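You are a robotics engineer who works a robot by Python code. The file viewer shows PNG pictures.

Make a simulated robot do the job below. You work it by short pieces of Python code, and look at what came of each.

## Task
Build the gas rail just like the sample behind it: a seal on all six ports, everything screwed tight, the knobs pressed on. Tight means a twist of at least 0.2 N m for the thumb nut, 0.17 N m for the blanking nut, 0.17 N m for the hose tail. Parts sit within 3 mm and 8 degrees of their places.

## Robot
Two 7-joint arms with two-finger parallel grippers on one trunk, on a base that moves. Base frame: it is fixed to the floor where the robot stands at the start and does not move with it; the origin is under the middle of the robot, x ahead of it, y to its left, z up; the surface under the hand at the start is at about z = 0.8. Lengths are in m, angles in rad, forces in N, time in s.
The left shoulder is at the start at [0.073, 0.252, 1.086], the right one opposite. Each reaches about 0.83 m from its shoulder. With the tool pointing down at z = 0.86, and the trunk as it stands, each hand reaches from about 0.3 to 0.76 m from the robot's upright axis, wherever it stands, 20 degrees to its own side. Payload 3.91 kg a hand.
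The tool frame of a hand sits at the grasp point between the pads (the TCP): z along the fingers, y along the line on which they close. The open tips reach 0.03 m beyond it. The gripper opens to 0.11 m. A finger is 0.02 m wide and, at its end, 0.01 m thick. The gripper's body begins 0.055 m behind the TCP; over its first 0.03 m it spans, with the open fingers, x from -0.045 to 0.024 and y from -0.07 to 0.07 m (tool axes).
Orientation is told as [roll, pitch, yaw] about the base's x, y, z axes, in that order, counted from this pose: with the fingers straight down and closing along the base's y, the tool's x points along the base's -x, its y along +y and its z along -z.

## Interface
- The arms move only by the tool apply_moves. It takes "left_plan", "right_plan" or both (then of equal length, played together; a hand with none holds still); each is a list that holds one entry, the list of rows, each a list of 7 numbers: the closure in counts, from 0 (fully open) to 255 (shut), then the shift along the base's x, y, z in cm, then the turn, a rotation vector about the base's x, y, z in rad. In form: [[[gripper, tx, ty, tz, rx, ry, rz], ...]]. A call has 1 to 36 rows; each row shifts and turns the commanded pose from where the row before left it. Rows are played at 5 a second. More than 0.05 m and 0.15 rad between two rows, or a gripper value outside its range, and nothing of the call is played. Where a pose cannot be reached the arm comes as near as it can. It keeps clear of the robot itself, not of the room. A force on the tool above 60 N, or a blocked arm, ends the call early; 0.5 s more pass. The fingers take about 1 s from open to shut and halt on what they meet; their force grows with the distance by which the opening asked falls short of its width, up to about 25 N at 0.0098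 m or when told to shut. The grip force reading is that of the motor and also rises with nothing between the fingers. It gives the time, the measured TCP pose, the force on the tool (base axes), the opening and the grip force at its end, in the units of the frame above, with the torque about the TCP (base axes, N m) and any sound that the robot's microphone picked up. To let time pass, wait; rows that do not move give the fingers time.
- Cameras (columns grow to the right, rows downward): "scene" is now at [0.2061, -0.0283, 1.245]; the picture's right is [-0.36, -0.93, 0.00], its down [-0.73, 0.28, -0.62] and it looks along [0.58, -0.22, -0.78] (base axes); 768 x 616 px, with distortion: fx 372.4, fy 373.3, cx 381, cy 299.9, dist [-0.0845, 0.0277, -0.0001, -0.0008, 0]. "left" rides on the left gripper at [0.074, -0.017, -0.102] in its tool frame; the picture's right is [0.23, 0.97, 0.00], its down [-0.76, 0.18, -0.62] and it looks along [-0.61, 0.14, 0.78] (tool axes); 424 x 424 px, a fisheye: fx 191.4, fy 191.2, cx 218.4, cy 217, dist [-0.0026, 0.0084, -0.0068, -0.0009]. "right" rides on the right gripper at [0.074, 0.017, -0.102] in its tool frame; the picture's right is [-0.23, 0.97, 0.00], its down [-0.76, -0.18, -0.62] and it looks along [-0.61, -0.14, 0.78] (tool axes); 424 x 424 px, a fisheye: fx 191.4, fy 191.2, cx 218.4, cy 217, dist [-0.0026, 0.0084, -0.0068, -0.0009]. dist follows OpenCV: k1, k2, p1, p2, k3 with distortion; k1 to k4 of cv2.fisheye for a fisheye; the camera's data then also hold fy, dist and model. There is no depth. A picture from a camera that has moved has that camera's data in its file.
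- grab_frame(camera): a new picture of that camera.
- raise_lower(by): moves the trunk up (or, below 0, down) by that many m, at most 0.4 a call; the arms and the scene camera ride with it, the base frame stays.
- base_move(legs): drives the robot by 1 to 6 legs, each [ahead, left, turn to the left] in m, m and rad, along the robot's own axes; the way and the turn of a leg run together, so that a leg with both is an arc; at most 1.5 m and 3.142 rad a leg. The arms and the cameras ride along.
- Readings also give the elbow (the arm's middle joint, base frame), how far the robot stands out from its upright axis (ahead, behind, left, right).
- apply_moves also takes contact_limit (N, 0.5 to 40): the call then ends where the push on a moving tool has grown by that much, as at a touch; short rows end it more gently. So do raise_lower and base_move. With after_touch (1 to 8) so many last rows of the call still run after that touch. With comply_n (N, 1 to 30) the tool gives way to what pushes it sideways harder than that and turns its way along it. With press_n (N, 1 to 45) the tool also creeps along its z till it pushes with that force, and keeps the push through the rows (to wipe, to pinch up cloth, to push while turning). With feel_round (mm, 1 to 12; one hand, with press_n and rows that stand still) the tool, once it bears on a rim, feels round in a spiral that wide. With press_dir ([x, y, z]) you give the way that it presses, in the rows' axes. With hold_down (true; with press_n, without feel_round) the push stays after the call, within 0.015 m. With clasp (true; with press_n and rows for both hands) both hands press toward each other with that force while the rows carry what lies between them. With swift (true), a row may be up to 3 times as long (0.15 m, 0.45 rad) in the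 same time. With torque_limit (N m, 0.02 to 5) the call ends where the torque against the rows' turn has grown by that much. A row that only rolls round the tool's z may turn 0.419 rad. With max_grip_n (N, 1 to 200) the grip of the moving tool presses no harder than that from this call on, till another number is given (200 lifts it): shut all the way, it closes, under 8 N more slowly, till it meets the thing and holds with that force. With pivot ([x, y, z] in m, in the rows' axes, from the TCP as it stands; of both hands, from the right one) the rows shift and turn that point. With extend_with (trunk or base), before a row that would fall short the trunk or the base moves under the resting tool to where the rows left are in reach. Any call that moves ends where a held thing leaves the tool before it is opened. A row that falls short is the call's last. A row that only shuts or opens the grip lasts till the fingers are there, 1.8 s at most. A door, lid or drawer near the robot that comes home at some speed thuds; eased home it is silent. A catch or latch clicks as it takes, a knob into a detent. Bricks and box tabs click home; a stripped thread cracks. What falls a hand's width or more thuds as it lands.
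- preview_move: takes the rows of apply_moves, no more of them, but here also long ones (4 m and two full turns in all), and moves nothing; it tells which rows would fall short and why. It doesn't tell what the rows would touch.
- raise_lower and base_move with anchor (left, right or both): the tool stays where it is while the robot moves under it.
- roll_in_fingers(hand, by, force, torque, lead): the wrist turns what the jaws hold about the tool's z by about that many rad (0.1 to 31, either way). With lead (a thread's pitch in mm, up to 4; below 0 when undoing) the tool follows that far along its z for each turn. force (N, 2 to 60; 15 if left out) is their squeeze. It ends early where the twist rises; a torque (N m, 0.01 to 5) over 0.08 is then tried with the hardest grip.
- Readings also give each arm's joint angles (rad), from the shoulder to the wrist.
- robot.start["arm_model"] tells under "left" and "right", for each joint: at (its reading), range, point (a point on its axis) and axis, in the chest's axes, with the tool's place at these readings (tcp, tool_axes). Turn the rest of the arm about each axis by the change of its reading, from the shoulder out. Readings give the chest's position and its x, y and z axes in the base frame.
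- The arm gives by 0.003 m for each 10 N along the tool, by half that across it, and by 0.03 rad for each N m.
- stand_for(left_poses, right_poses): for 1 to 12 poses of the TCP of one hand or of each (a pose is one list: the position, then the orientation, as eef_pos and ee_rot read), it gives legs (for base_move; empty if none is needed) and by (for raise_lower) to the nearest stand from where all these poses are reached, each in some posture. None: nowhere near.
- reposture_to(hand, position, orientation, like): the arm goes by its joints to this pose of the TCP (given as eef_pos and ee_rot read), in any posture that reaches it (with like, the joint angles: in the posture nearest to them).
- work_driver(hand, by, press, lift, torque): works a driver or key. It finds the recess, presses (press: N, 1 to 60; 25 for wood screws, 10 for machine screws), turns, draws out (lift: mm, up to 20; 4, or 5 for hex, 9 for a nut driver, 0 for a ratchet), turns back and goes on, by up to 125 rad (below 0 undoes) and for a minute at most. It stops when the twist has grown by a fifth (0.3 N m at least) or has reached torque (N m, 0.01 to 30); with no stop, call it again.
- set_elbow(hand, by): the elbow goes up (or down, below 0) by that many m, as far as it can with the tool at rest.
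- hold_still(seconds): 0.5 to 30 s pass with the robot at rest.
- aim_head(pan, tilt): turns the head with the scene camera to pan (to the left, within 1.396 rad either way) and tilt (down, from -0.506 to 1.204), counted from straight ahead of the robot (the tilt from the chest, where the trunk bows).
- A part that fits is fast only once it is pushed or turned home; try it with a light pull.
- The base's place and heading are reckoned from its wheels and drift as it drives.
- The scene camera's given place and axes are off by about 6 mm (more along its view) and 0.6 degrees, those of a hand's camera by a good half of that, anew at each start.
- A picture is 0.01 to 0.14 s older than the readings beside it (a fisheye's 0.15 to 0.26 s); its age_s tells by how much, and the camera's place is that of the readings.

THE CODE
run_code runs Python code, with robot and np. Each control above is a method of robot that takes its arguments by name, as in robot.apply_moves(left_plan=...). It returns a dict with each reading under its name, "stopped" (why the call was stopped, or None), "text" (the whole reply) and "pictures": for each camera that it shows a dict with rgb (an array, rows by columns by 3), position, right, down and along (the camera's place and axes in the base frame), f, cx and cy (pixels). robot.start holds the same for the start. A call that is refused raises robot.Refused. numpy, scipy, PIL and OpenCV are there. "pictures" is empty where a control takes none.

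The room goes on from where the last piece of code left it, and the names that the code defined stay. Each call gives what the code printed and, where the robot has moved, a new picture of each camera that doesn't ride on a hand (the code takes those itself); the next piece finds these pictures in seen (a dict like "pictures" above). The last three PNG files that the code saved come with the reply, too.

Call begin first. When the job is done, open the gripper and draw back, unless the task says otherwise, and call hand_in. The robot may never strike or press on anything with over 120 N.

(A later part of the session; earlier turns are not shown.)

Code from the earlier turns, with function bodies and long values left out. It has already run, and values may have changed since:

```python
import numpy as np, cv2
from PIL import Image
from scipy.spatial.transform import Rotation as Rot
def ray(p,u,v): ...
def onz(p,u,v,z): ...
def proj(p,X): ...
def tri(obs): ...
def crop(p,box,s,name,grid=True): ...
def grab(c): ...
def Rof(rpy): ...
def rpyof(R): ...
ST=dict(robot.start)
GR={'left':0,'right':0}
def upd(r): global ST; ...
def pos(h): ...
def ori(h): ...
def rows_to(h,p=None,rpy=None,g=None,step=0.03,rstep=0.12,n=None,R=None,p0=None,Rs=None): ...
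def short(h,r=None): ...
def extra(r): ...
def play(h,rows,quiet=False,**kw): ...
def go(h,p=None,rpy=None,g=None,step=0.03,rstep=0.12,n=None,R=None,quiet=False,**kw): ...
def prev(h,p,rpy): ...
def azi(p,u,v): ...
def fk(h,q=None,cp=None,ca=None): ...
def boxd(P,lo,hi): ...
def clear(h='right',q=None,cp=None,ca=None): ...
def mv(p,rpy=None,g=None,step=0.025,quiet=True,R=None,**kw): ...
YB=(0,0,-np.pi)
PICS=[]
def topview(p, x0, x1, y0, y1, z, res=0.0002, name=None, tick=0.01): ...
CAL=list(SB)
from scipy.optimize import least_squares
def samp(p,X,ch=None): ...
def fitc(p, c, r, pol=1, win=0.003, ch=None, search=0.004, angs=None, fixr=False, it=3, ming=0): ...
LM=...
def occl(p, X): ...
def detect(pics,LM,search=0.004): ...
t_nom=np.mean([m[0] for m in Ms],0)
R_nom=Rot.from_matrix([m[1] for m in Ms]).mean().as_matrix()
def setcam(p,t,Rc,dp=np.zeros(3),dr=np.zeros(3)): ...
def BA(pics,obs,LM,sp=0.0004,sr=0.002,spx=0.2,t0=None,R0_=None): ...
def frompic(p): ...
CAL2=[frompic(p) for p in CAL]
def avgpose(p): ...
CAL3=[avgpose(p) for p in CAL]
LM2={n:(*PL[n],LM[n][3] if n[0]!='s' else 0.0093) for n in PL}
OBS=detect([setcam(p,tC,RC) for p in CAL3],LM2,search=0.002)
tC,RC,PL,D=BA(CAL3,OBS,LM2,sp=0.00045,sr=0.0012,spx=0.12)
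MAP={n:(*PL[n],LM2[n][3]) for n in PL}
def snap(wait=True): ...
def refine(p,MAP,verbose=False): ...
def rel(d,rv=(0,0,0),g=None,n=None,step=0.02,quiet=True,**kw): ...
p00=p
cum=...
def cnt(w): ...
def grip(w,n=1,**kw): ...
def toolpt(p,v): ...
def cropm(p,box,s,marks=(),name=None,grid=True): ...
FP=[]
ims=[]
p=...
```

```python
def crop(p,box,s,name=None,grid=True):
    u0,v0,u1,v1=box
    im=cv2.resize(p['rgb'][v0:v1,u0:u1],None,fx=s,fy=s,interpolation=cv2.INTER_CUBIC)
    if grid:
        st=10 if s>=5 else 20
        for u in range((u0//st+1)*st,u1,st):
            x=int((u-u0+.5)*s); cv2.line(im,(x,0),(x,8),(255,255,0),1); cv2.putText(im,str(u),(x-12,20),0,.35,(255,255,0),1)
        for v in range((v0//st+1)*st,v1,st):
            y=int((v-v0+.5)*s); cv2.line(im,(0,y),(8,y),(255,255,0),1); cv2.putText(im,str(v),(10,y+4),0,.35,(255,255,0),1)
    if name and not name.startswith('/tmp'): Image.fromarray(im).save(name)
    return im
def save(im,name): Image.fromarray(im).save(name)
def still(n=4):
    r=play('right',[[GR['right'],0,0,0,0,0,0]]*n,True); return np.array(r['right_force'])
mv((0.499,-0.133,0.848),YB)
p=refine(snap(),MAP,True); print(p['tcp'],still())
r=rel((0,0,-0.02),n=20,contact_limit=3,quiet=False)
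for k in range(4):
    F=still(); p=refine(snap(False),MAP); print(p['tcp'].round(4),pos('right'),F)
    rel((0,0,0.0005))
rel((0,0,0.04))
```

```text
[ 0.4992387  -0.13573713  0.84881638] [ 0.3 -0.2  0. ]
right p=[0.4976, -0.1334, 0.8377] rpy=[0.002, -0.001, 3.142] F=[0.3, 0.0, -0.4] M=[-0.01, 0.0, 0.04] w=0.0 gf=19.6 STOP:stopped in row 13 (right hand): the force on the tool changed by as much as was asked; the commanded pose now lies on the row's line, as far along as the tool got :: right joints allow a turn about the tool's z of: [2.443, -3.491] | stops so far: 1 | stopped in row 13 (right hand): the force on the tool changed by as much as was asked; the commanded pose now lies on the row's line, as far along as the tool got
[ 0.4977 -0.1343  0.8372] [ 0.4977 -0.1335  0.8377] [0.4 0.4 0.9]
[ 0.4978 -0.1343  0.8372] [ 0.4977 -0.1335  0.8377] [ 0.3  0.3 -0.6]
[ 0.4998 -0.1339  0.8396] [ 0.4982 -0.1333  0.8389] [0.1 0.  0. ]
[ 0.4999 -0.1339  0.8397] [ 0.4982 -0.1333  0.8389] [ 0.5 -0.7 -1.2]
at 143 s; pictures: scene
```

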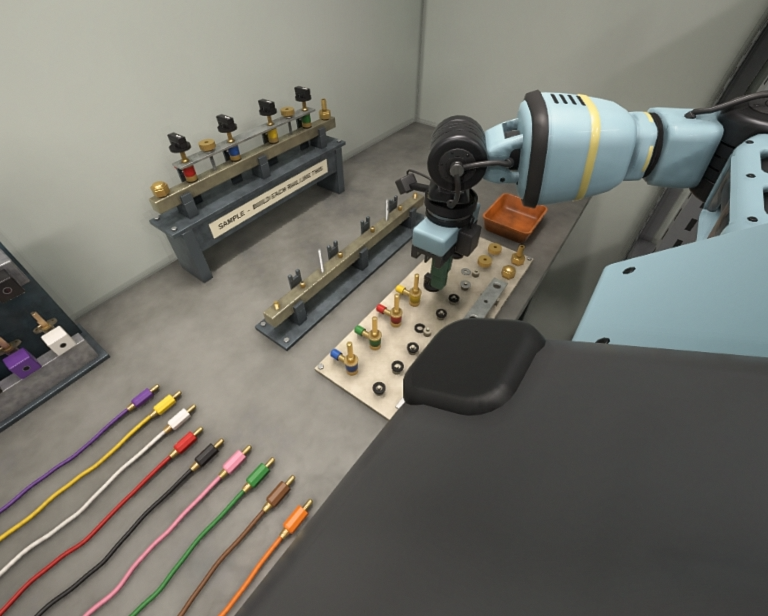

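```python
mv((0.50,-0.13,0.95),YB,g=0)
SR=[]
for x,ys in((0.58,(0.04,-0.05,-0.14,-0.23,-0.30)),(0.65,(-0.30,-0.23,-0.14,-0.05,0.04))):
    for y in ys:
        mv((x,y,0.94),YB); SR.append(snap())
print(short('right'),ST['right_joint angles'])
crop(SR[1],(60,20,380,200),5,'a.png'); crop(SR[8],(60,60,380,240),5,'b.png')
save(np.vstack([topview(SR[i],0.60,0.70,-0.34,0.10,0.85,res=0.0003,tick=0.02) for i in(1,3,8)]),'c.png')
```

```text
right p=[0.6502, 0.0395, 0.942] rpy=[-0.004, 0.004, -3.142] F=[0.3, 0.6, -0.1] M=[0.03, -0.01, 0.01] w=0.1097 gf=0.0 [1.911, 0.929, -1.182, 1.806, -1.63, 1.82, 0.838]
at 162 s; pictures: scene, a.png, b.png, c.png
```

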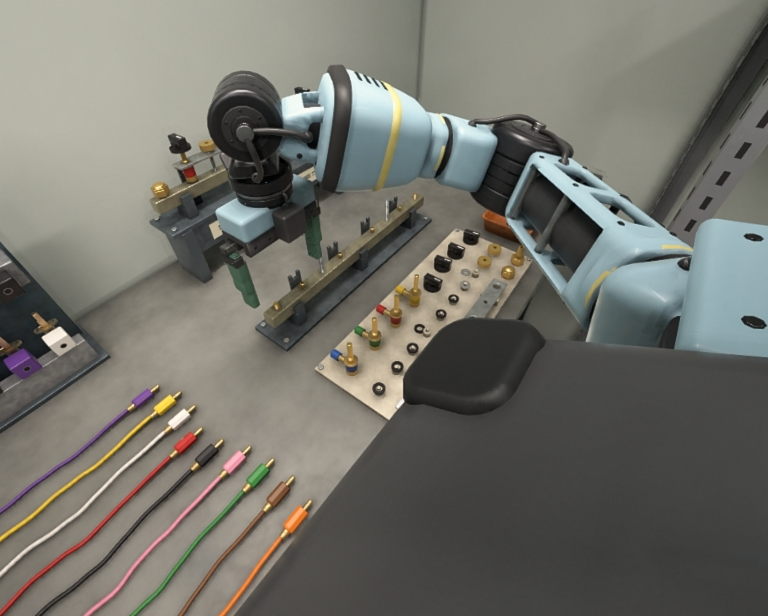

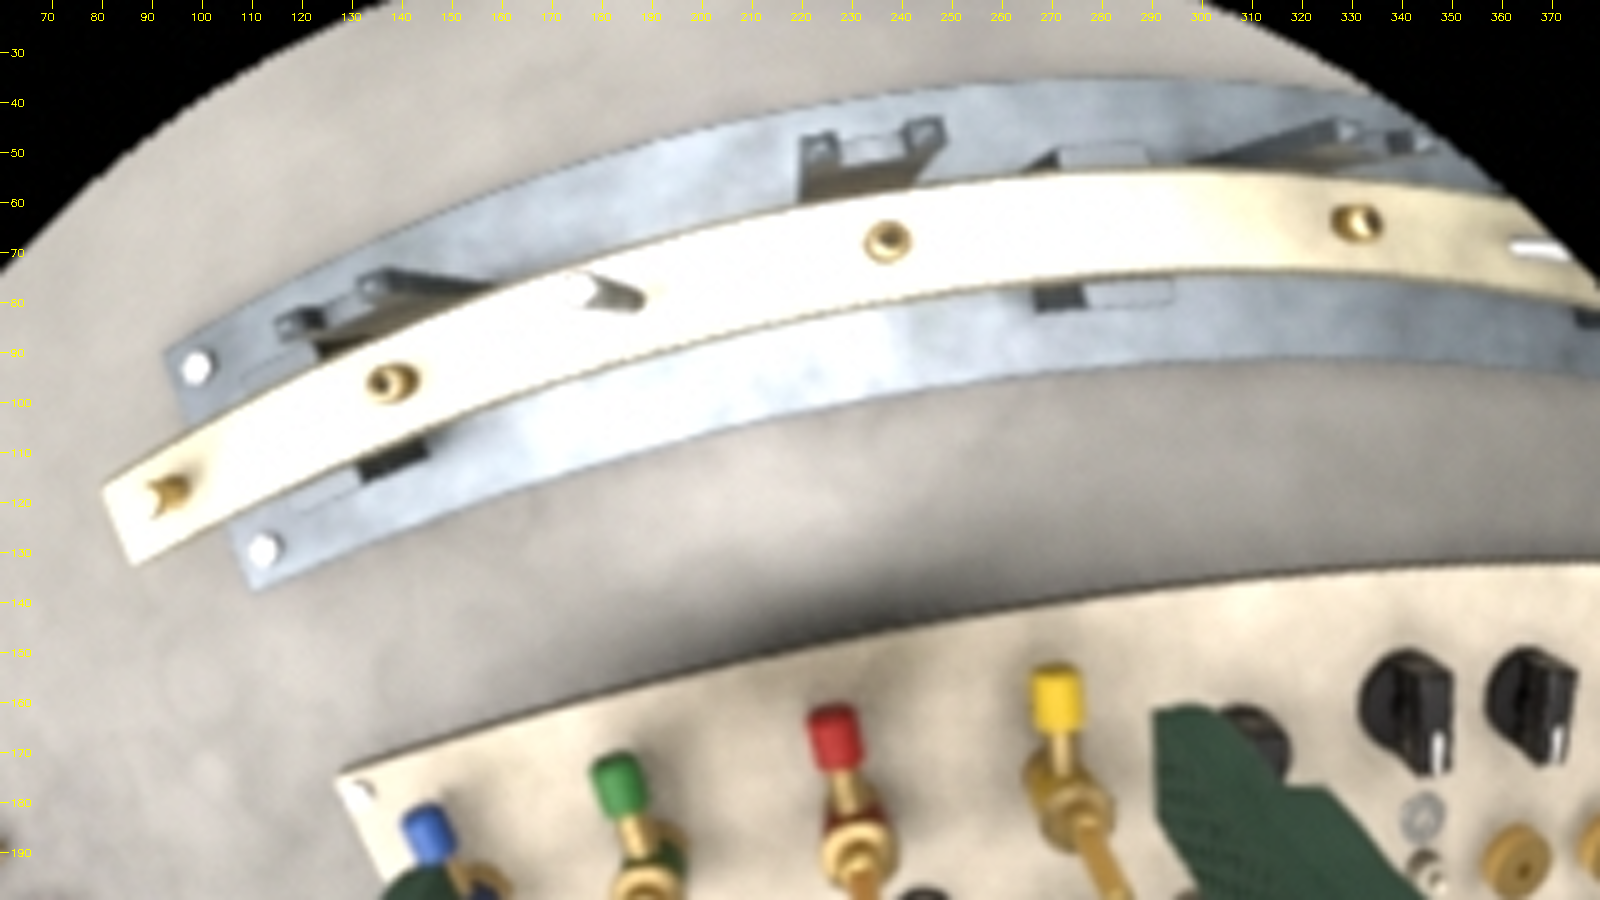

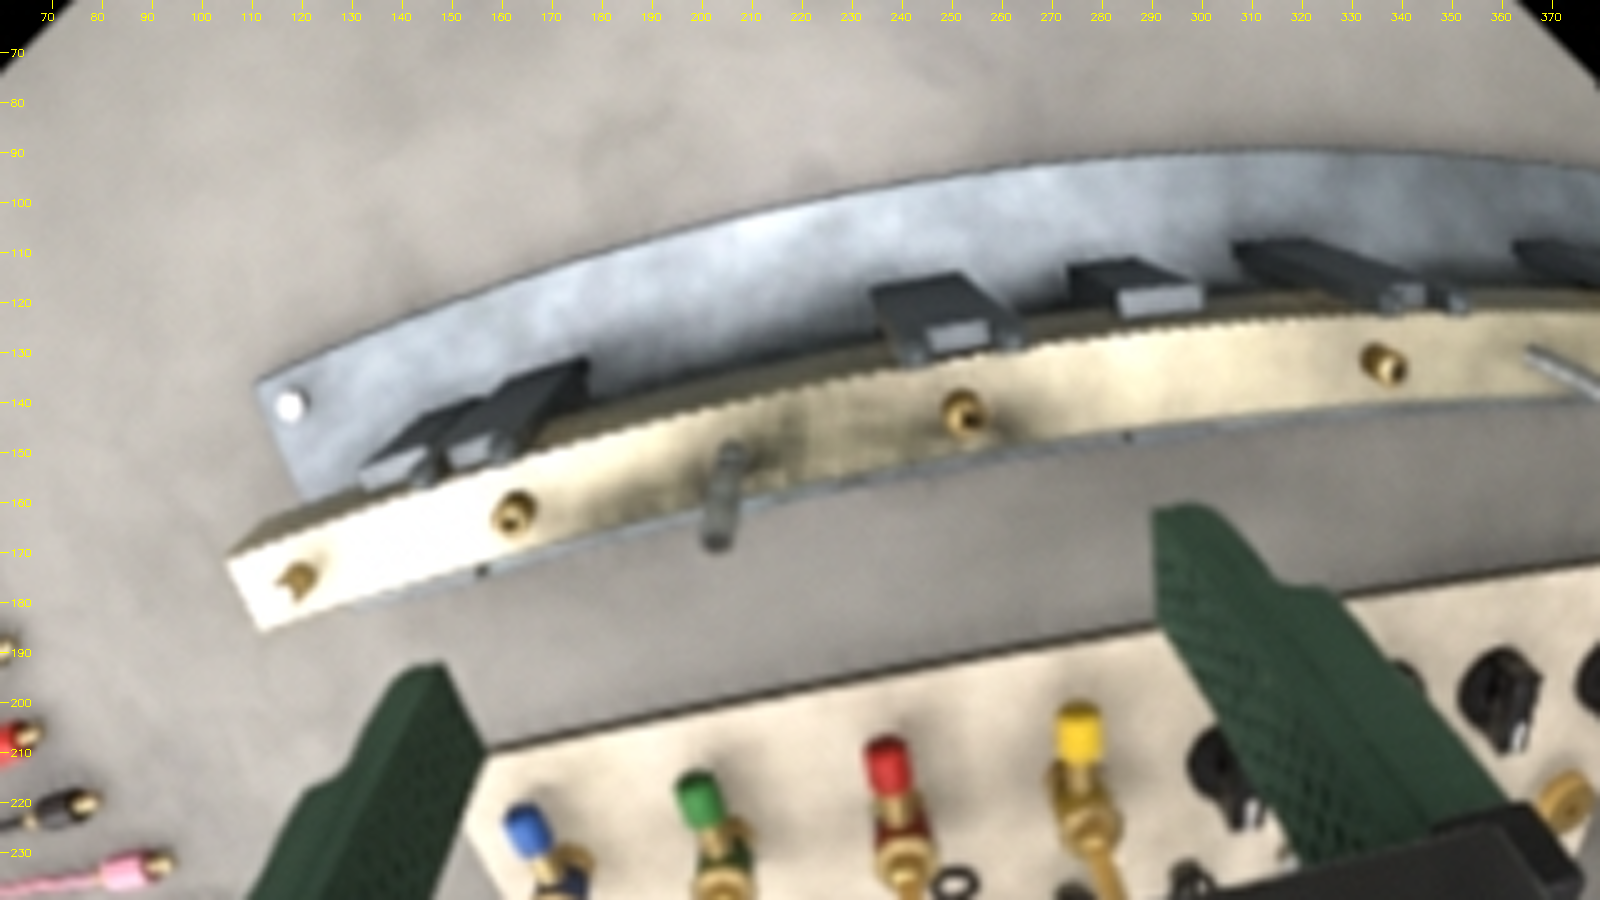

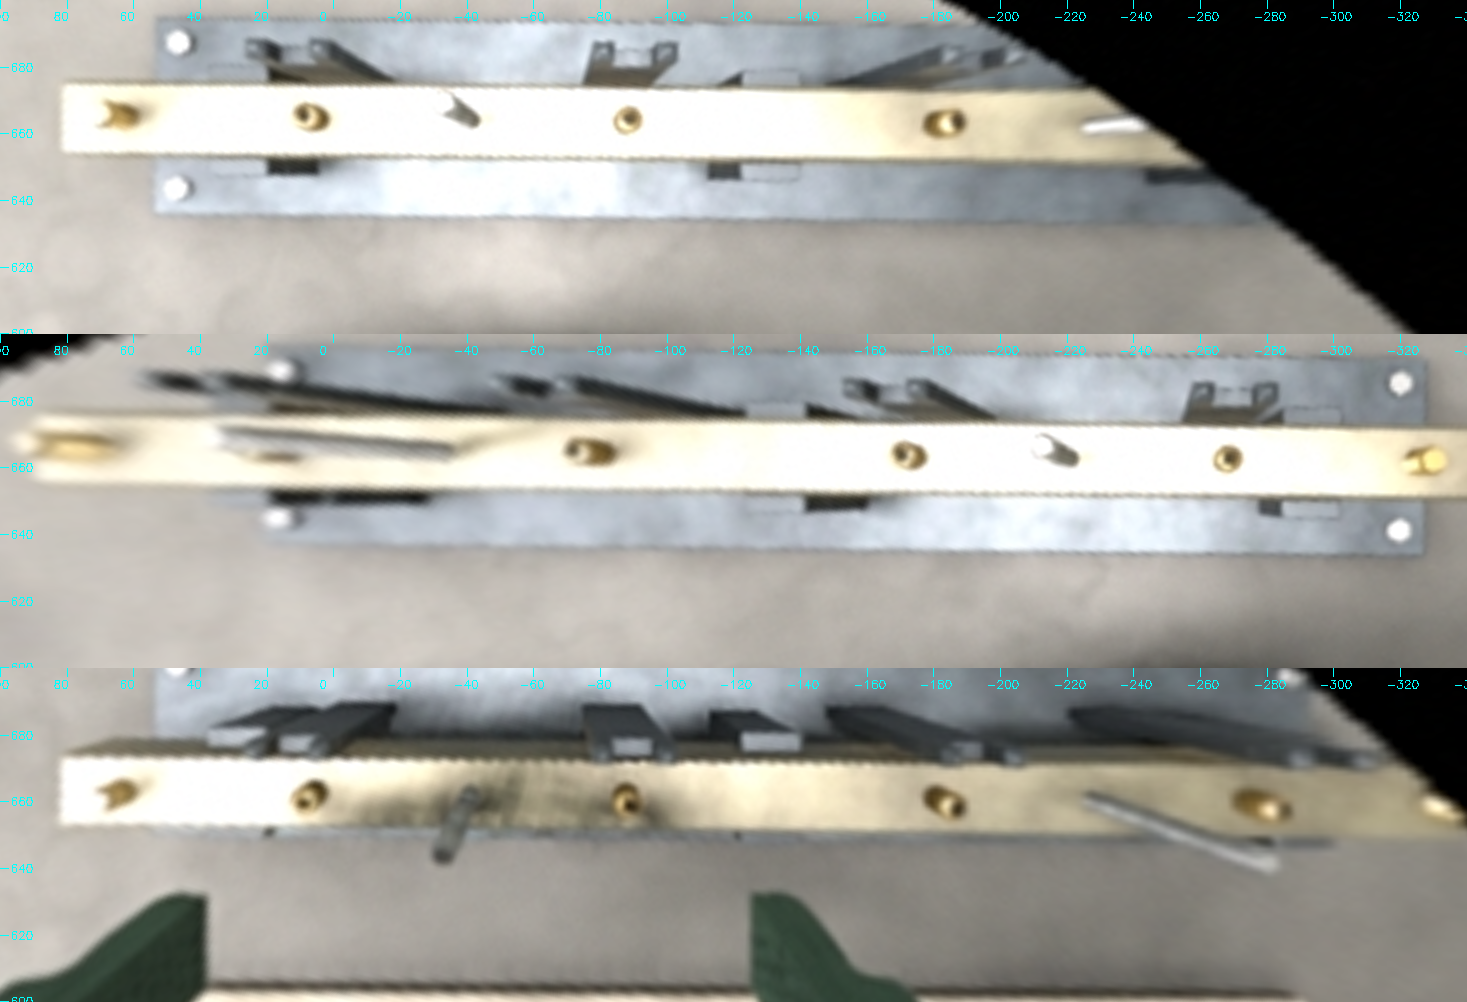

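```python
RY=dict(e0=0.058,p0=0.003,t0=-0.042,p1=-0.087,p2=-0.177,t1=-0.222,p3=-0.267,e1=-0.322)
def railx(y): return 0.6627+0.009*(y+0.087)
TOP={}
mv((0.595,0.07,0.94),YB,g=cnt(0.03))
for n,y in RY.items():
    mv((railx(y)-0.069,y+0.0155,0.905),YB); TOP[n]=snap()
rows=[]
for z in(0.864,):
    t=[topview(TOP[n],railx(y)-0.015,railx(y)+0.03,y-0.02,y+0.02,z,res=0.0001) for n,y in RY.items()]
    t=[a[:450,:400] for a in t]
save(np.vstack([np.hstack(t[:4]),np.hstack(t[4:])]),'a.png')
```

```text
at 174 s; pictures: scene, a.png
```

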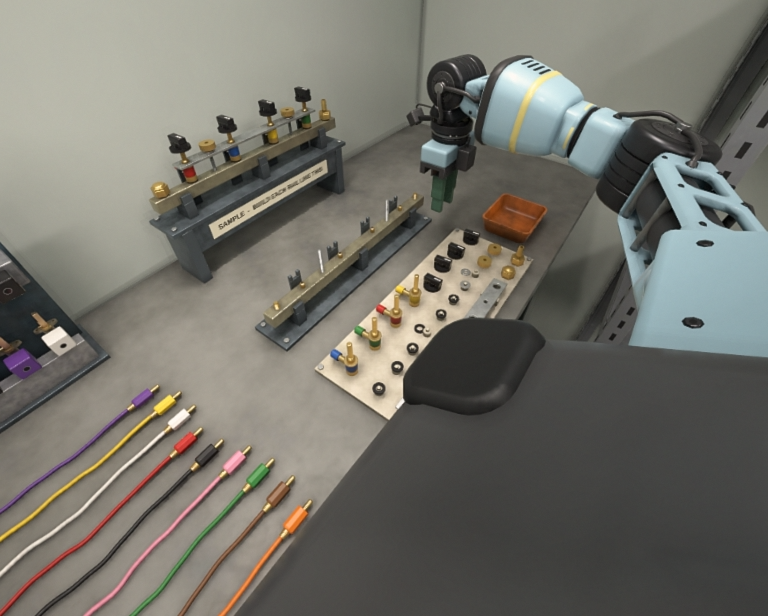

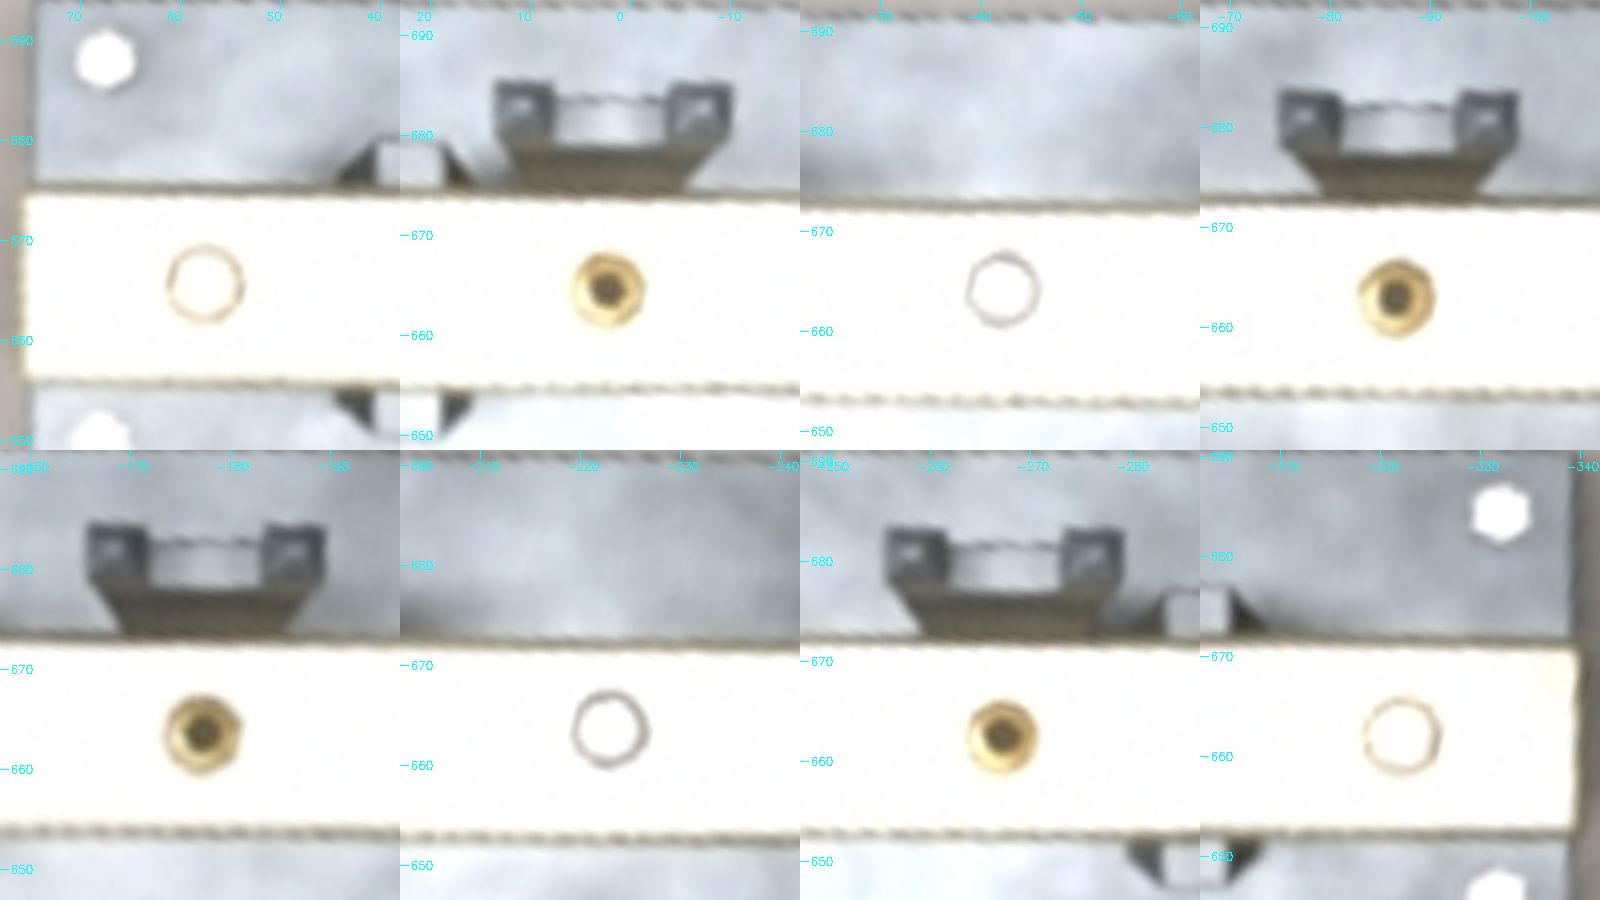

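```python
B=(0,0,1)
cs={}
for n,y in RY.items():
    z={'e':0.868,'p':0.862,'t':0.895}[n[0]]; r0={'e':0.0038,'p':0.0037,'t':0.0031}[n[0]]
    f=fitc(TOP[n],(railx(y),y,z),r0,ch=B,win=0.0012,search=0.002); cs[n]=f[0]; print(n,f[0].round(4),round(f[1]*2000,2),f[2:])
off=dict(e0=.19,p0=.135,t0=.09,p1=.045,p2=-.045,t1=-.09,p3=-.135,e1=-.19)
s_=np.array([off[n] for n in RY]); Pxy=np.array([cs[n][:2] for n in RY])
A_=np.stack([np.ones(8),s_],1); co=np.linalg.lstsq(A_,Pxy,rcond=None)[0]; print(co,((Pxy-A_@co)*1000).round(2))
def sideview(p,c,h,w,z0,z1,res=0.0001,tick=0.005):
    # picture rectified to the upright plane through c that faces the camera
    c=np.array(c,float); d=c[:2]-p['position'][:2]; d/=np.linalg.norm(d); e=np.array([d[1],-d[0],0])
    ss=np.arange(-w,w,res); zs=np.arange(z1,z0,-res); S_,Z=np.meshgrid(ss,zs)
    X=np.stack([c[0]+S_*e[0],c[1]+S_*e[1],Z],-1); uv=proj(p,X.reshape(-1,3)).astype(np.float32)
    im=cv2.remap(p['rgb'],uv[:,0].reshape(Z.shape),uv[:,1].reshape(Z.shape),cv2.INTER_CUBIC)
    for z in np.arange(np.ceil(z0/tick)*tick,z1,tick):
        r_=int(round((z1-z)/res)); cv2.line(im,(0,r_),(8,r_),(0,255,255),1); cv2.putText(im,f'{z*1000:.0f}',(10,r_+4),0,.38,(0,255,255),1)
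    for s in np.arange(-np.floor(w/tick)*tick,w,tick):
        c_=int(round((s+w)/res)); cv2.line(im,(c_,0),(c_,8 if abs(s)>1e-6 else 20),(0,255,255),1)
    return im
# low view from the robot's side: tool level, camera on top
Rfwd=Rot.from_rotvec([0,-np.radians(70),0]).as_matrix()@Rof(YB)
print(rpyof(Rfwd))
mv((0.60,-0.2,0.97),YB)
print(robot.preview_move(right_plan=[rows_to('right',(0.76,-0.10,0.99),R=Rfwd,step=0.05,rstep=0.15)])['text'])
obs=[]
for n,others in(('p0',('e0','t0','p0')),('p1',('t0','p1','p2')),('p2',('p1','p2','t1')),('p3',('t1','p3','e1'))):
    o=[]
    for m in others:
        p=TOP[m]; y=RY[n]
        best=None
        for z in np.arange(0.860,0.872,0.001):
            f=fitc(p,(*cs[n][:2],z),0.0015,ch=(1,1,0),win=0.001,search=0.001,it=2)
            if f and (best is None or np.linalg.norm(f[0][:2]-cs[n][:2])<best[0]): best=(np.linalg.norm(f[0][:2]-cs[n][:2]),f)
        if best: o.append((p,*proj(p,best[1][0])[0]))
    print(n,tri(o))
save(np.hstack([sideview(TOP[m],cs[n],0,0.02,0.84,0.91) for n,m in(('t0','p2'),('e0','t0'),('p1','p0'),('e1','t1'))]),'a.png')
```

```text
e0 [0.6656 0.0575 0.868 ] 7.91 (0.06441819860782068, np.float64(1.0))
p0 [0.6645 0.0023 0.862 ] 7.62 (0.06150497484191146, np.float64(1.0))
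t0 [ 0.6632 -0.0421  0.895 ] 5.98 (0.06555417700040882, np.float64(1.0))
p1 [ 0.6628 -0.0866  0.862 ] 7.89 (0.07478445085589247, np.float64(1.0))
p2 [ 0.6634 -0.1772  0.862 ] 7.92 (0.08312107990596364, np.float64(1.0))
t1 [ 0.6627 -0.2228  0.895 ] 6.1 (0.05846063157840009, np.float64(1.0))
p3 [ 0.6624 -0.2671  0.862 ] 7.41 (0.0672777531124162, np.float64(1.0))
e1 [ 0.6619 -0.3221  0.868 ] 7.91 (0.07735624373094852, np.float64(1.0))
[[ 0.66331393 -0.13225415]
 [ 0.00774627  0.99947898]] [[ 0.78 -0.11]
 [ 0.09 -0.42]
 [-0.77  0.22]
 [-0.82  0.69]
 [ 0.48  0.05]
 [ 0.07 -0.55]
 [ 0.09  0.09]
 [ 0.08  0.04]]
[ 4.44089210e-16  1.22173048e+00 -3.14159265e+00]
every row is in reach
p0 (array([0.6643691 , 0.00252101, 0.86709849]), [0.77, 0.91, 0.22])
p1 (array([ 0.66250714, -0.08809321,  0.86131076]), [1.09, 1.64, 0.8])
p2 (array([ 0.66319196, -0.17826805,  0.87044067]), [0.43, 1.06, 0.81])
p3 (array([ 0.66221882, -0.26769852,  0.86761273]), [0.47, 0.56, 0.3])
at 176 s; pictures: scene, a.png
```

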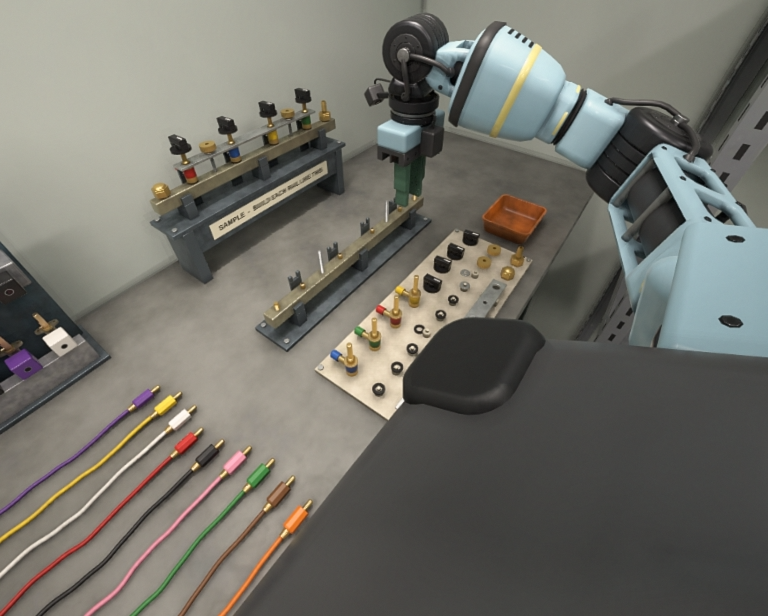

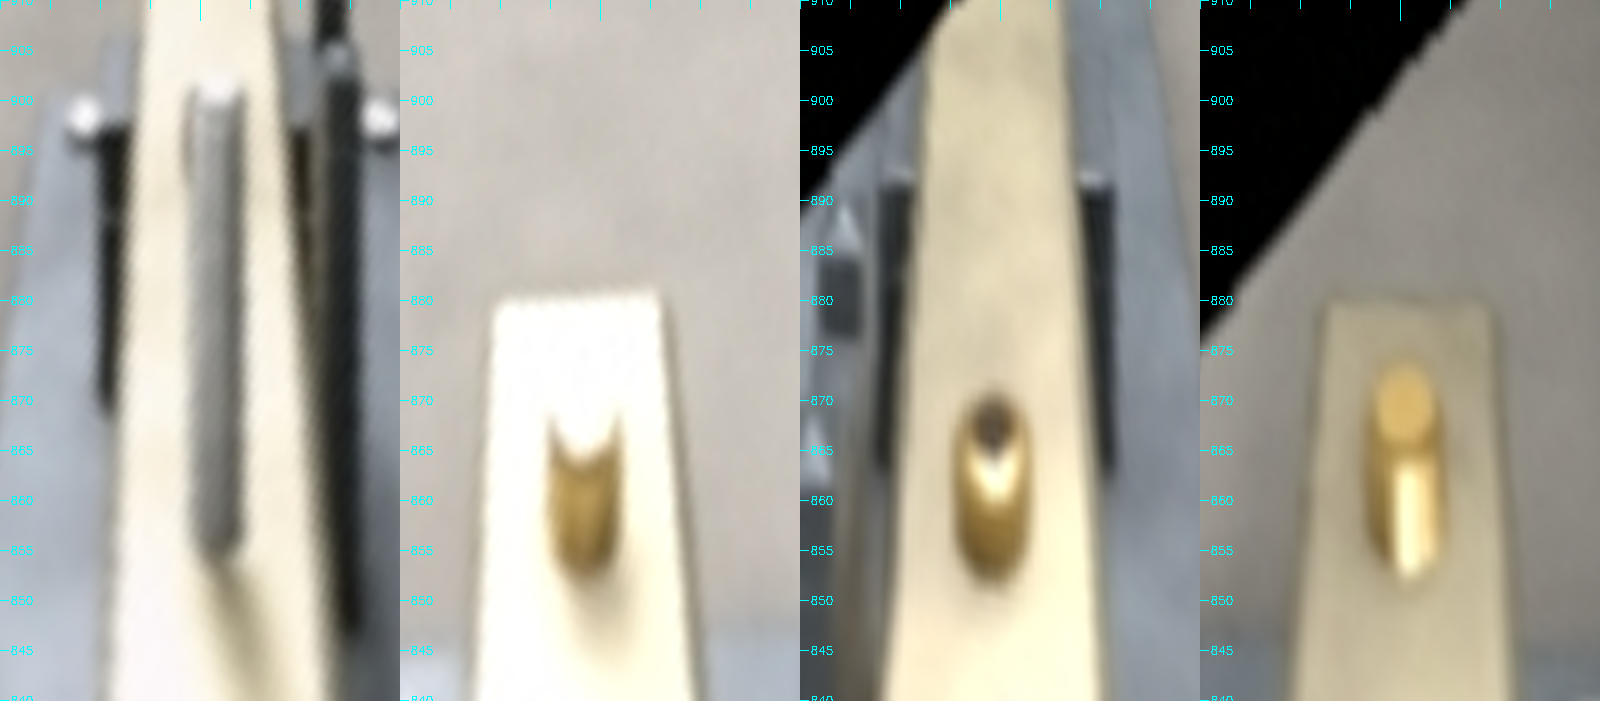

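```python
RC0,RS=co[0].copy(),co[1].copy()
def RP(n): return RC0+RS*off[n]
mv((0.62,-0.14,1.0),YB,g=0)
mv((0.72,-0.03,1.0),R=Rfwd,quiet=False)
mv((0.765,-0.01,0.975),R=Rfwd); SA=[snap()]
mv((0.765,-0.22,0.975),R=Rfwd,quiet=False); SA.append(snap())
crop(SA[0],(90,10,370,150),6,'a.png'); crop(SA[1],(90,10,370,150),6,'b.png')
```

```text
right p=[0.721, -0.0304, 0.9982] rpy=[-0.024, 1.22, 3.116] F=[0.1, 0.1, 0.2] M=[-0.01, 0.0, -0.01] w=0.1099 gf=0.0 clr 0.142
right p=[0.7637, -0.2197, 0.9743] rpy=[0.0, 1.224, 3.14] F=[-0.5, 0.2, -0.4] M=[-0.01, 0.0, -0.04] w=0.1099 gf=0.0 clr 0.121
at 186 s; pictures: scene, a.png, b.png
```

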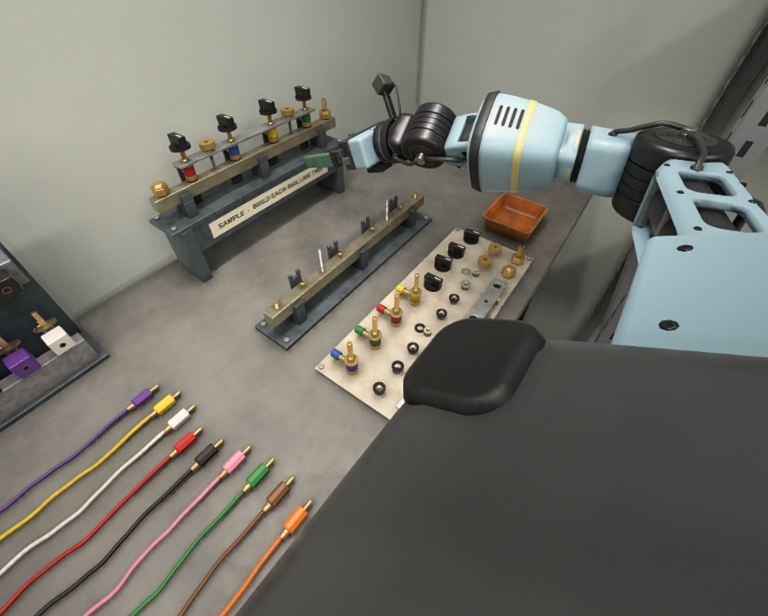

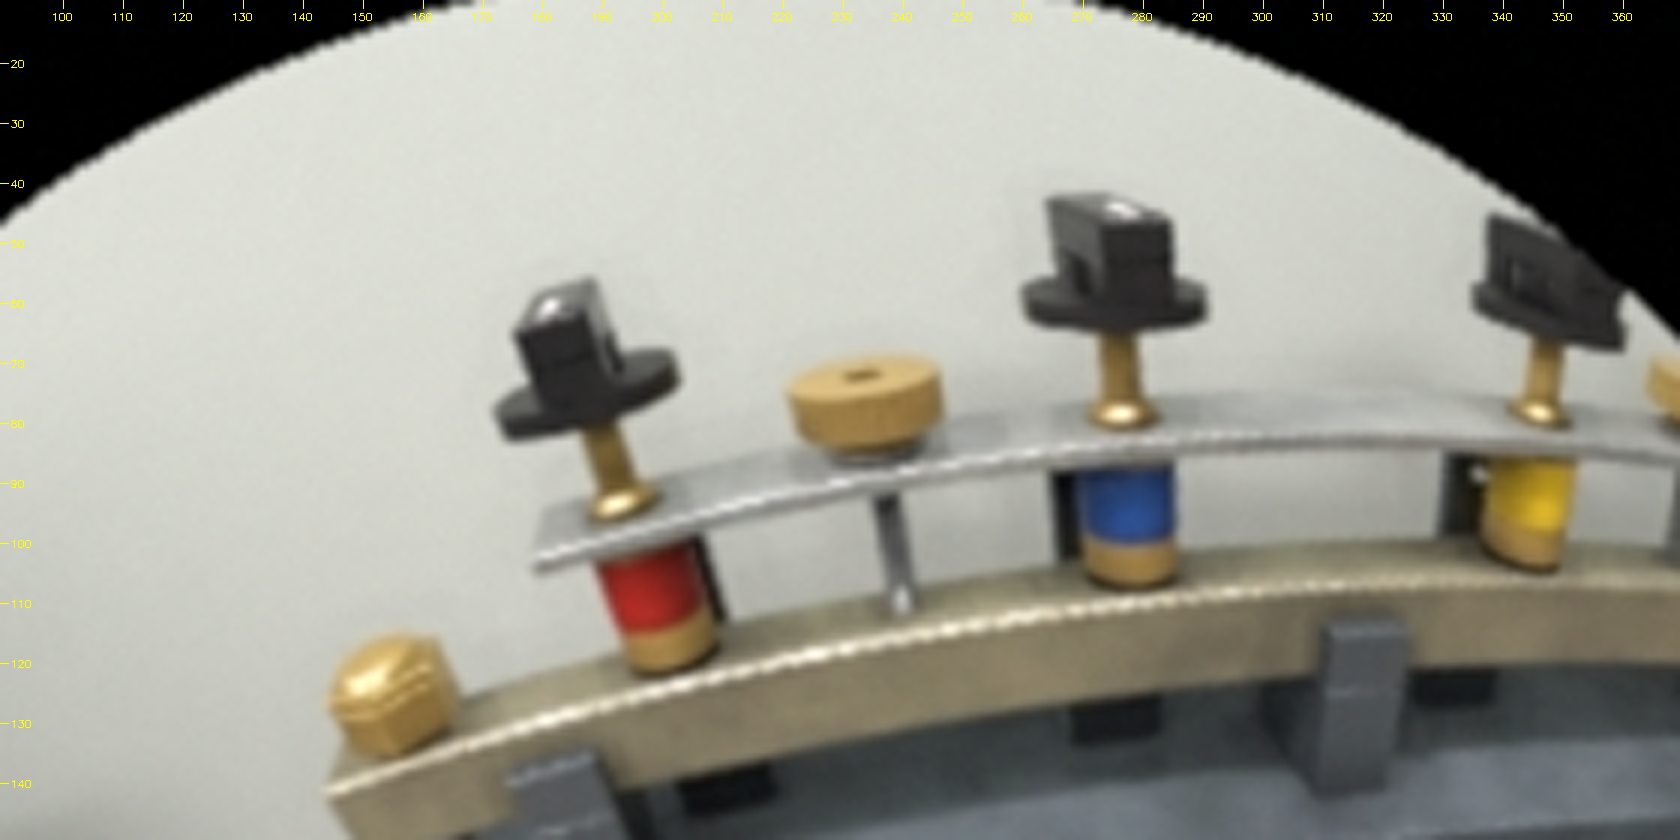

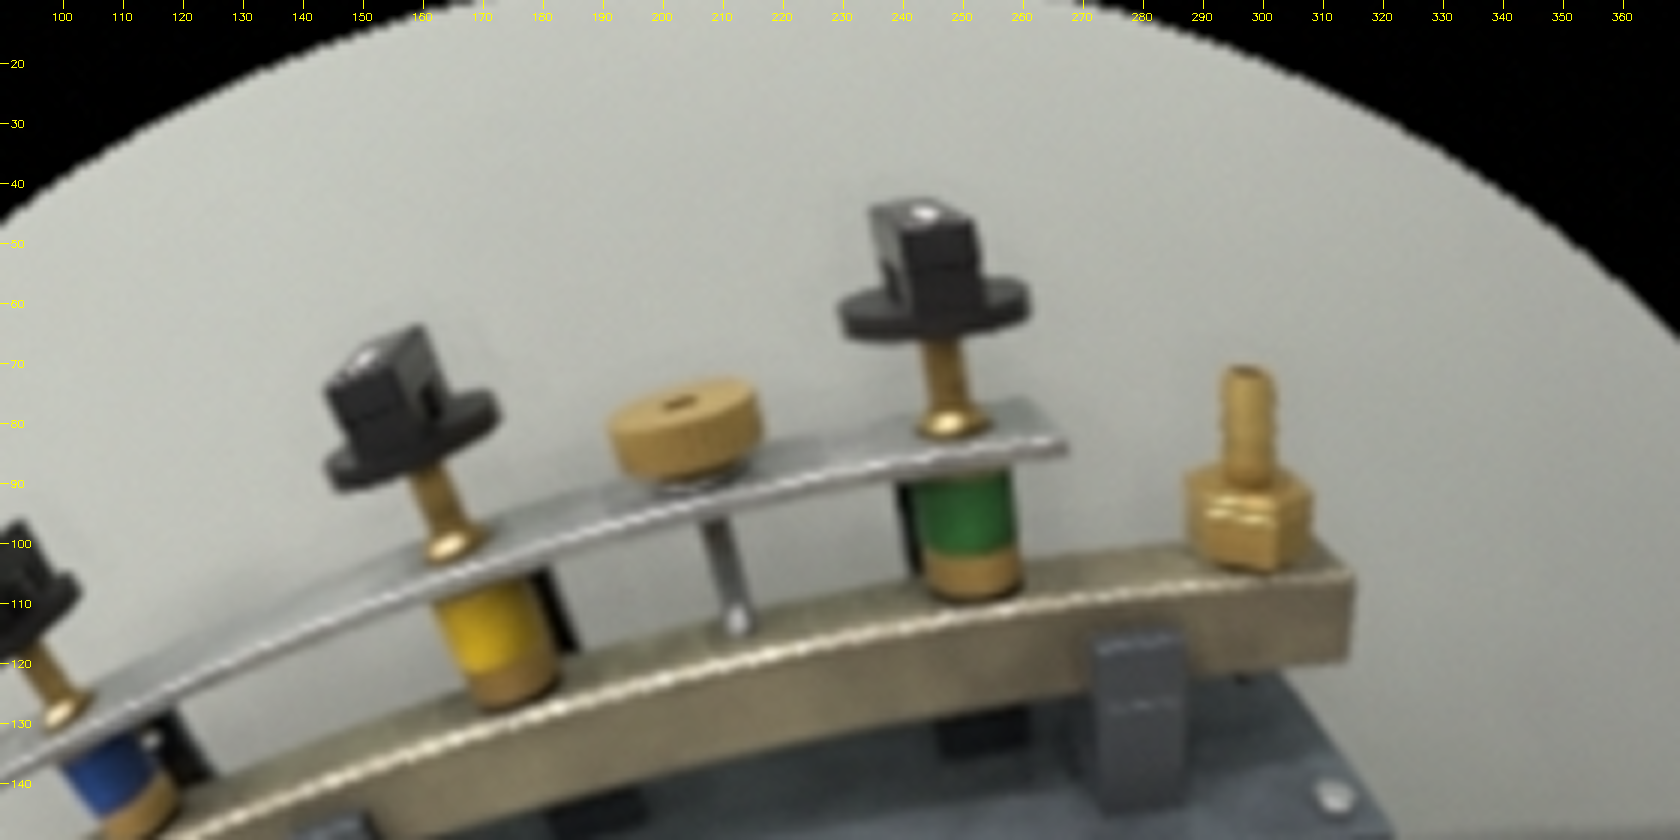

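```python
Xy,e=tri([(SA[0],346.3,78.3),(SA[1],164.5,100.2)]); print(Xy,e)
Xb,e=tri([(SA[0],276.5,78.4),(SA[1],99.5,128)]); print(Xb,e)
def frontview(p,x,y0,y1,z0,z1,res=0.00015,tick=0.005):
    ys=np.arange(y1,y0,-res); zs=np.arange(z1,z0,-res); Y,Z=np.meshgrid(ys,zs)
    uv=proj(p,np.stack([np.full(Y.size,x),Y.ravel(),Z.ravel()],1)).astype(np.float32)
    im=cv2.remap(p['rgb'],uv[:,0].reshape(Z.shape),uv[:,1].reshape(Z.shape),cv2.INTER_CUBIC)
    for z in np.arange(np.ceil(z0/tick)*tick,z1,tick):
        r_=int(round((z1-z)/res)); im[r_,::8]=(0,255,255); cv2.putText(im,f'{z*1000:.0f}',(2,r_-2),0,.38,(0,0,255),1)
    for y in np.arange(np.ceil(y0/.01)*.01,y1,.01):
        c_=int(round((y1-y)/res)); cv2.line(im,(c_,0),(c_,8),(0,0,255),1); cv2.putText(im,f'{y*1000:.0f}',(c_-14,20),0,.38,(0,0,255),1)
    return im
xs=(Xy[0]+Xb[0])/2+0.003
save(frontview(SA[0],xs,-0.12,0.09,0.92,1.04),'a.png'); save(frontview(SA[1],xs-0.002,-0.35,-0.14,0.92,1.04),'b.png')
mv((0.66,-0.15,1.0),R=Rfwd); mv((0.56,-0.15,0.98),YB,quiet=False)
```

```text
[ 0.9006455  -0.17787806  1.00219014] [0.05, 0.05]
[ 0.90039659 -0.08746949  1.00249853] [0.39, 0.39]
Traceback (most recent call last):
  File "code29", line 14, in <module>
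    save(frontview(SA[0],xs,-0.12,0.09,0.92,1.04),'a.png'); save(frontview(SA[1],xs-0.002,-0.35,-0.14,0.92,1.04),'b.png')
         ~~~~~~~~~^^^^^^^^^^^^^^^^^^^^^^^^^^^^^^^
  File "code29", line 9, in frontview
    r_=int(round((z1-z)/res)); im[r_,::8]=(0,255,255); cv2.putText(im,f'{z*1000:.0f}',(2,r_-2),0,.38,(0,0,255),1)
                               ~~^^^^^^^^
IndexError: index 800 is out of bounds for axis 0 with size 800
at 186 s; pictures: none, as the robot has not moved
```

```python
save(frontview(SA[0],xs,-0.12,0.09,0.951,1.059),'a.png'); save(frontview(SA[1],xs-0.002,-0.35,-0.14,0.951,1.059),'b.png')
mv((0.66,-0.15,1.0),R=Rfwd); mv((0.56,-0.15,0.98),YB,quiet=False)
```

```text
right p=[0.5602, -0.1481, 0.9774] rpy=[0.005, 0.002, -3.138] F=[0.0, 1.0, 0.5] M=[0.02, -0.03, 0.03] w=0.1099 gf=0.1 clr 0.124
at 192 s; pictures: scene, a.png, b.png
```

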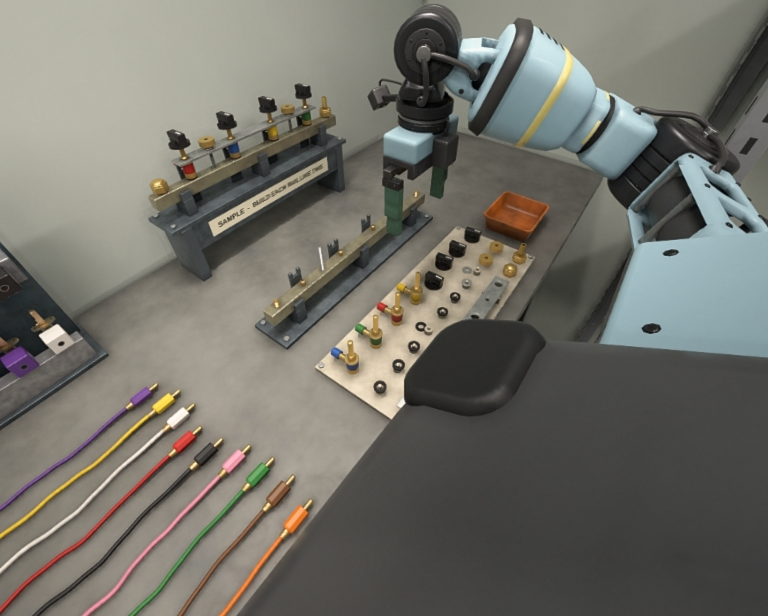

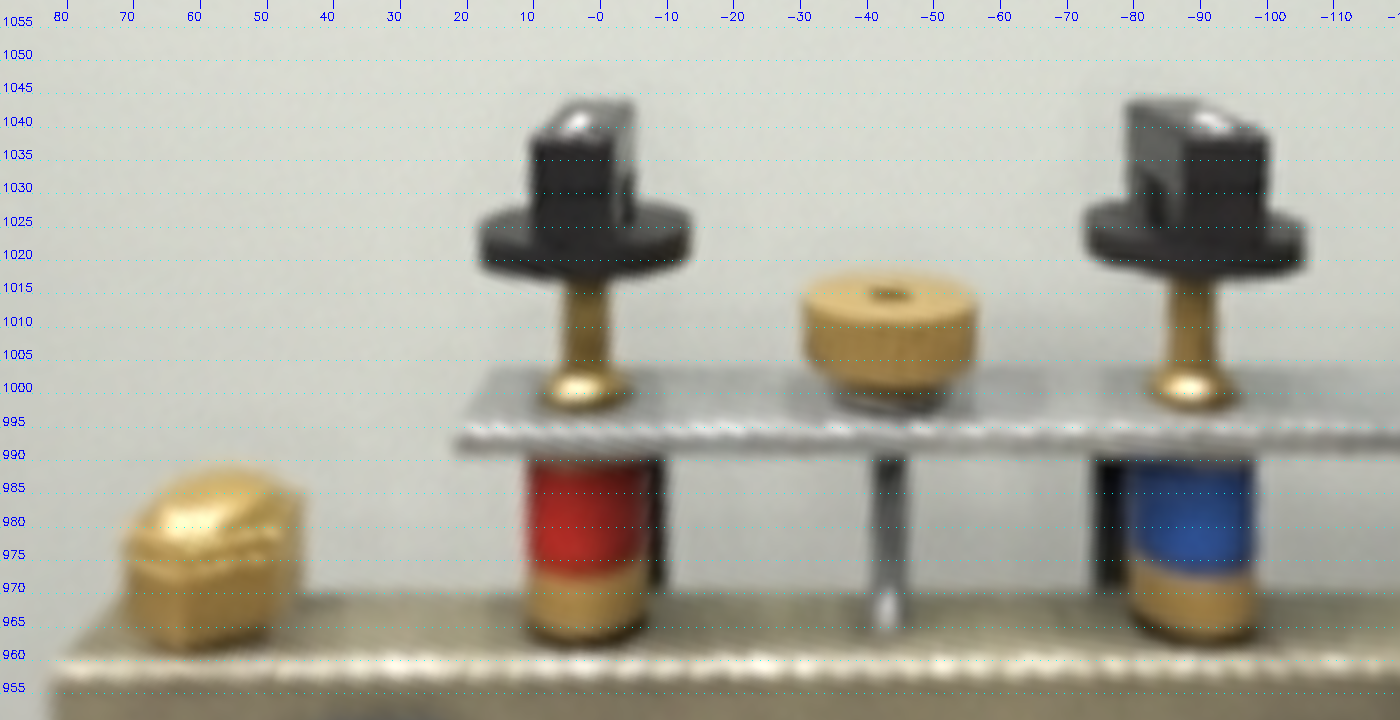

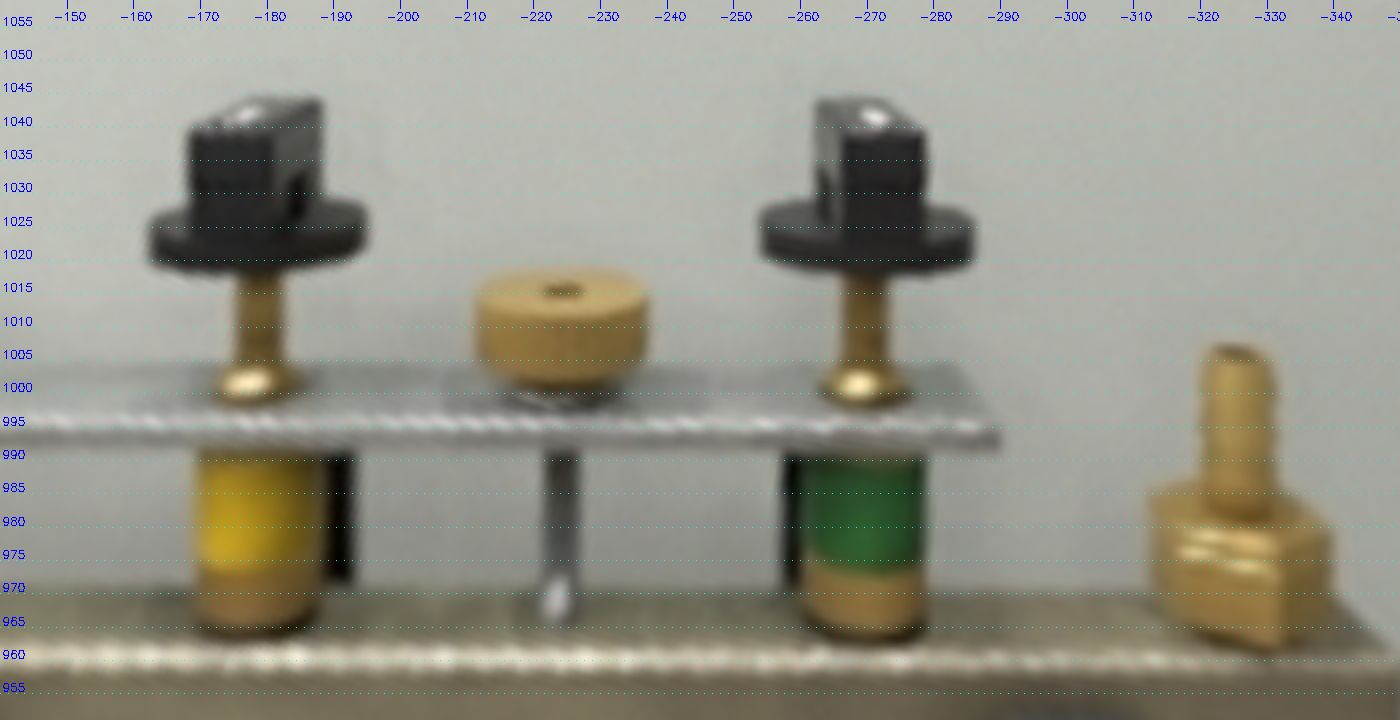

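```python
YW=(0,0,-np.pi-0.008)
def intool(p,X): return p['R'].T@(np.array(X)-p['tcp'])
def tv(p,c,h=0.022,z=None,res=0.0001,marks=()):
    z=c[2] if z is None else z
    im=topview(p,c[0]-h,c[0]+h,c[1]-h,c[1]+h,z,res=res); n=int(round(2*h/res))-1; im=np.ascontiguousarray(im[:n,:n])
    for X,r,col in marks:
        cc=(int(round((c[1]+h-X[1])/res)),int(round((c[0]+h-X[0])/res)))
        if r: 
            for a in np.linspace(0,2*np.pi,24,endpoint=False): cv2.circle(im,(int(cc[0]+r/res*np.cos(a)),int(cc[1]+r/res*np.sin(a))),1,col,-1)
        cv2.drawMarker(im,cc,col,cv2.MARKER_CROSS,10,1)
    return im
def axis_at(p,z):
    a=p['R'][:,2]; return p['tcp']+a*(z-p['tcp'][2])/a[2]
def over_ring(c,r,ztip,w=0.032,pol=1,ch=None,hover=0.022,angs=None):
    c=np.array(c,float)
    if pos('right')[2]<0.93: rel((0,0,0.94-pos('right')[2]))
    mv((c[0],c[1],0.94),YW,g=cnt(w)); mv((c[0],c[1],ztip+0.03+hover),YW)
    p=snap(); f=fitc(p,c,r,pol=pol,ch=ch,win=0.0015,search=0.003,angs=angs); d=f[0]-axis_at(p,c[2]); print('hover err',(d*1000).round(2),f[1:],p['tcp'])
    assert np.linalg.norm(d)<0.004
    im0=tv(p,c,marks=[(f[0],f[1],(255,0,0)),(axis_at(p,c[2]),0,(0,255,0))])
    rel((d[0],d[1],0))
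    return p,im0
def down_ring(c,r,ztip,ztcp_now,pol=1,ch=None,angs=None):
    c=np.array(c,float)
    rr=rel((0,0,ztip+0.03-ztcp_now),step=0.005,contact_limit=3)
    p=snap(); f=fitc(p,c,r,pol=pol,ch=ch,win=0.0015,search=0.003,angs=angs); d=f[0]-axis_at(p,c[2]); print('low err',(d*1000).round(2),f[1:],p['tcp'])
    return p,d,tv(p,c,marks=[(f[0],f[1],(255,0,0)),(axis_at(p,c[2]),0,(0,255,0))])
c=MAP['s4'][:3]
p,i0=over_ring(c,0.0093,0.8145)
p,d,i1=down_ring(c,0.0093,0.8145,p['tcp'][2])
save(np.hstack([i0,i1]),'a.png')
```

```text
hover err [-0.67 -0.45  0.  ] (np.float64(0.009023340182828236), 0.16762538446132738, np.float64(0.875)) [ 0.47561491 -0.10814516  0.86734391]
low err [0.36 1.08 0.  ] (np.float64(0.009181759274799656), 0.18982917725622314, np.float64(1.0)) [ 0.47421074 -0.10978997  0.8449676 ]
at 197 s; pictures: scene, a.png
```

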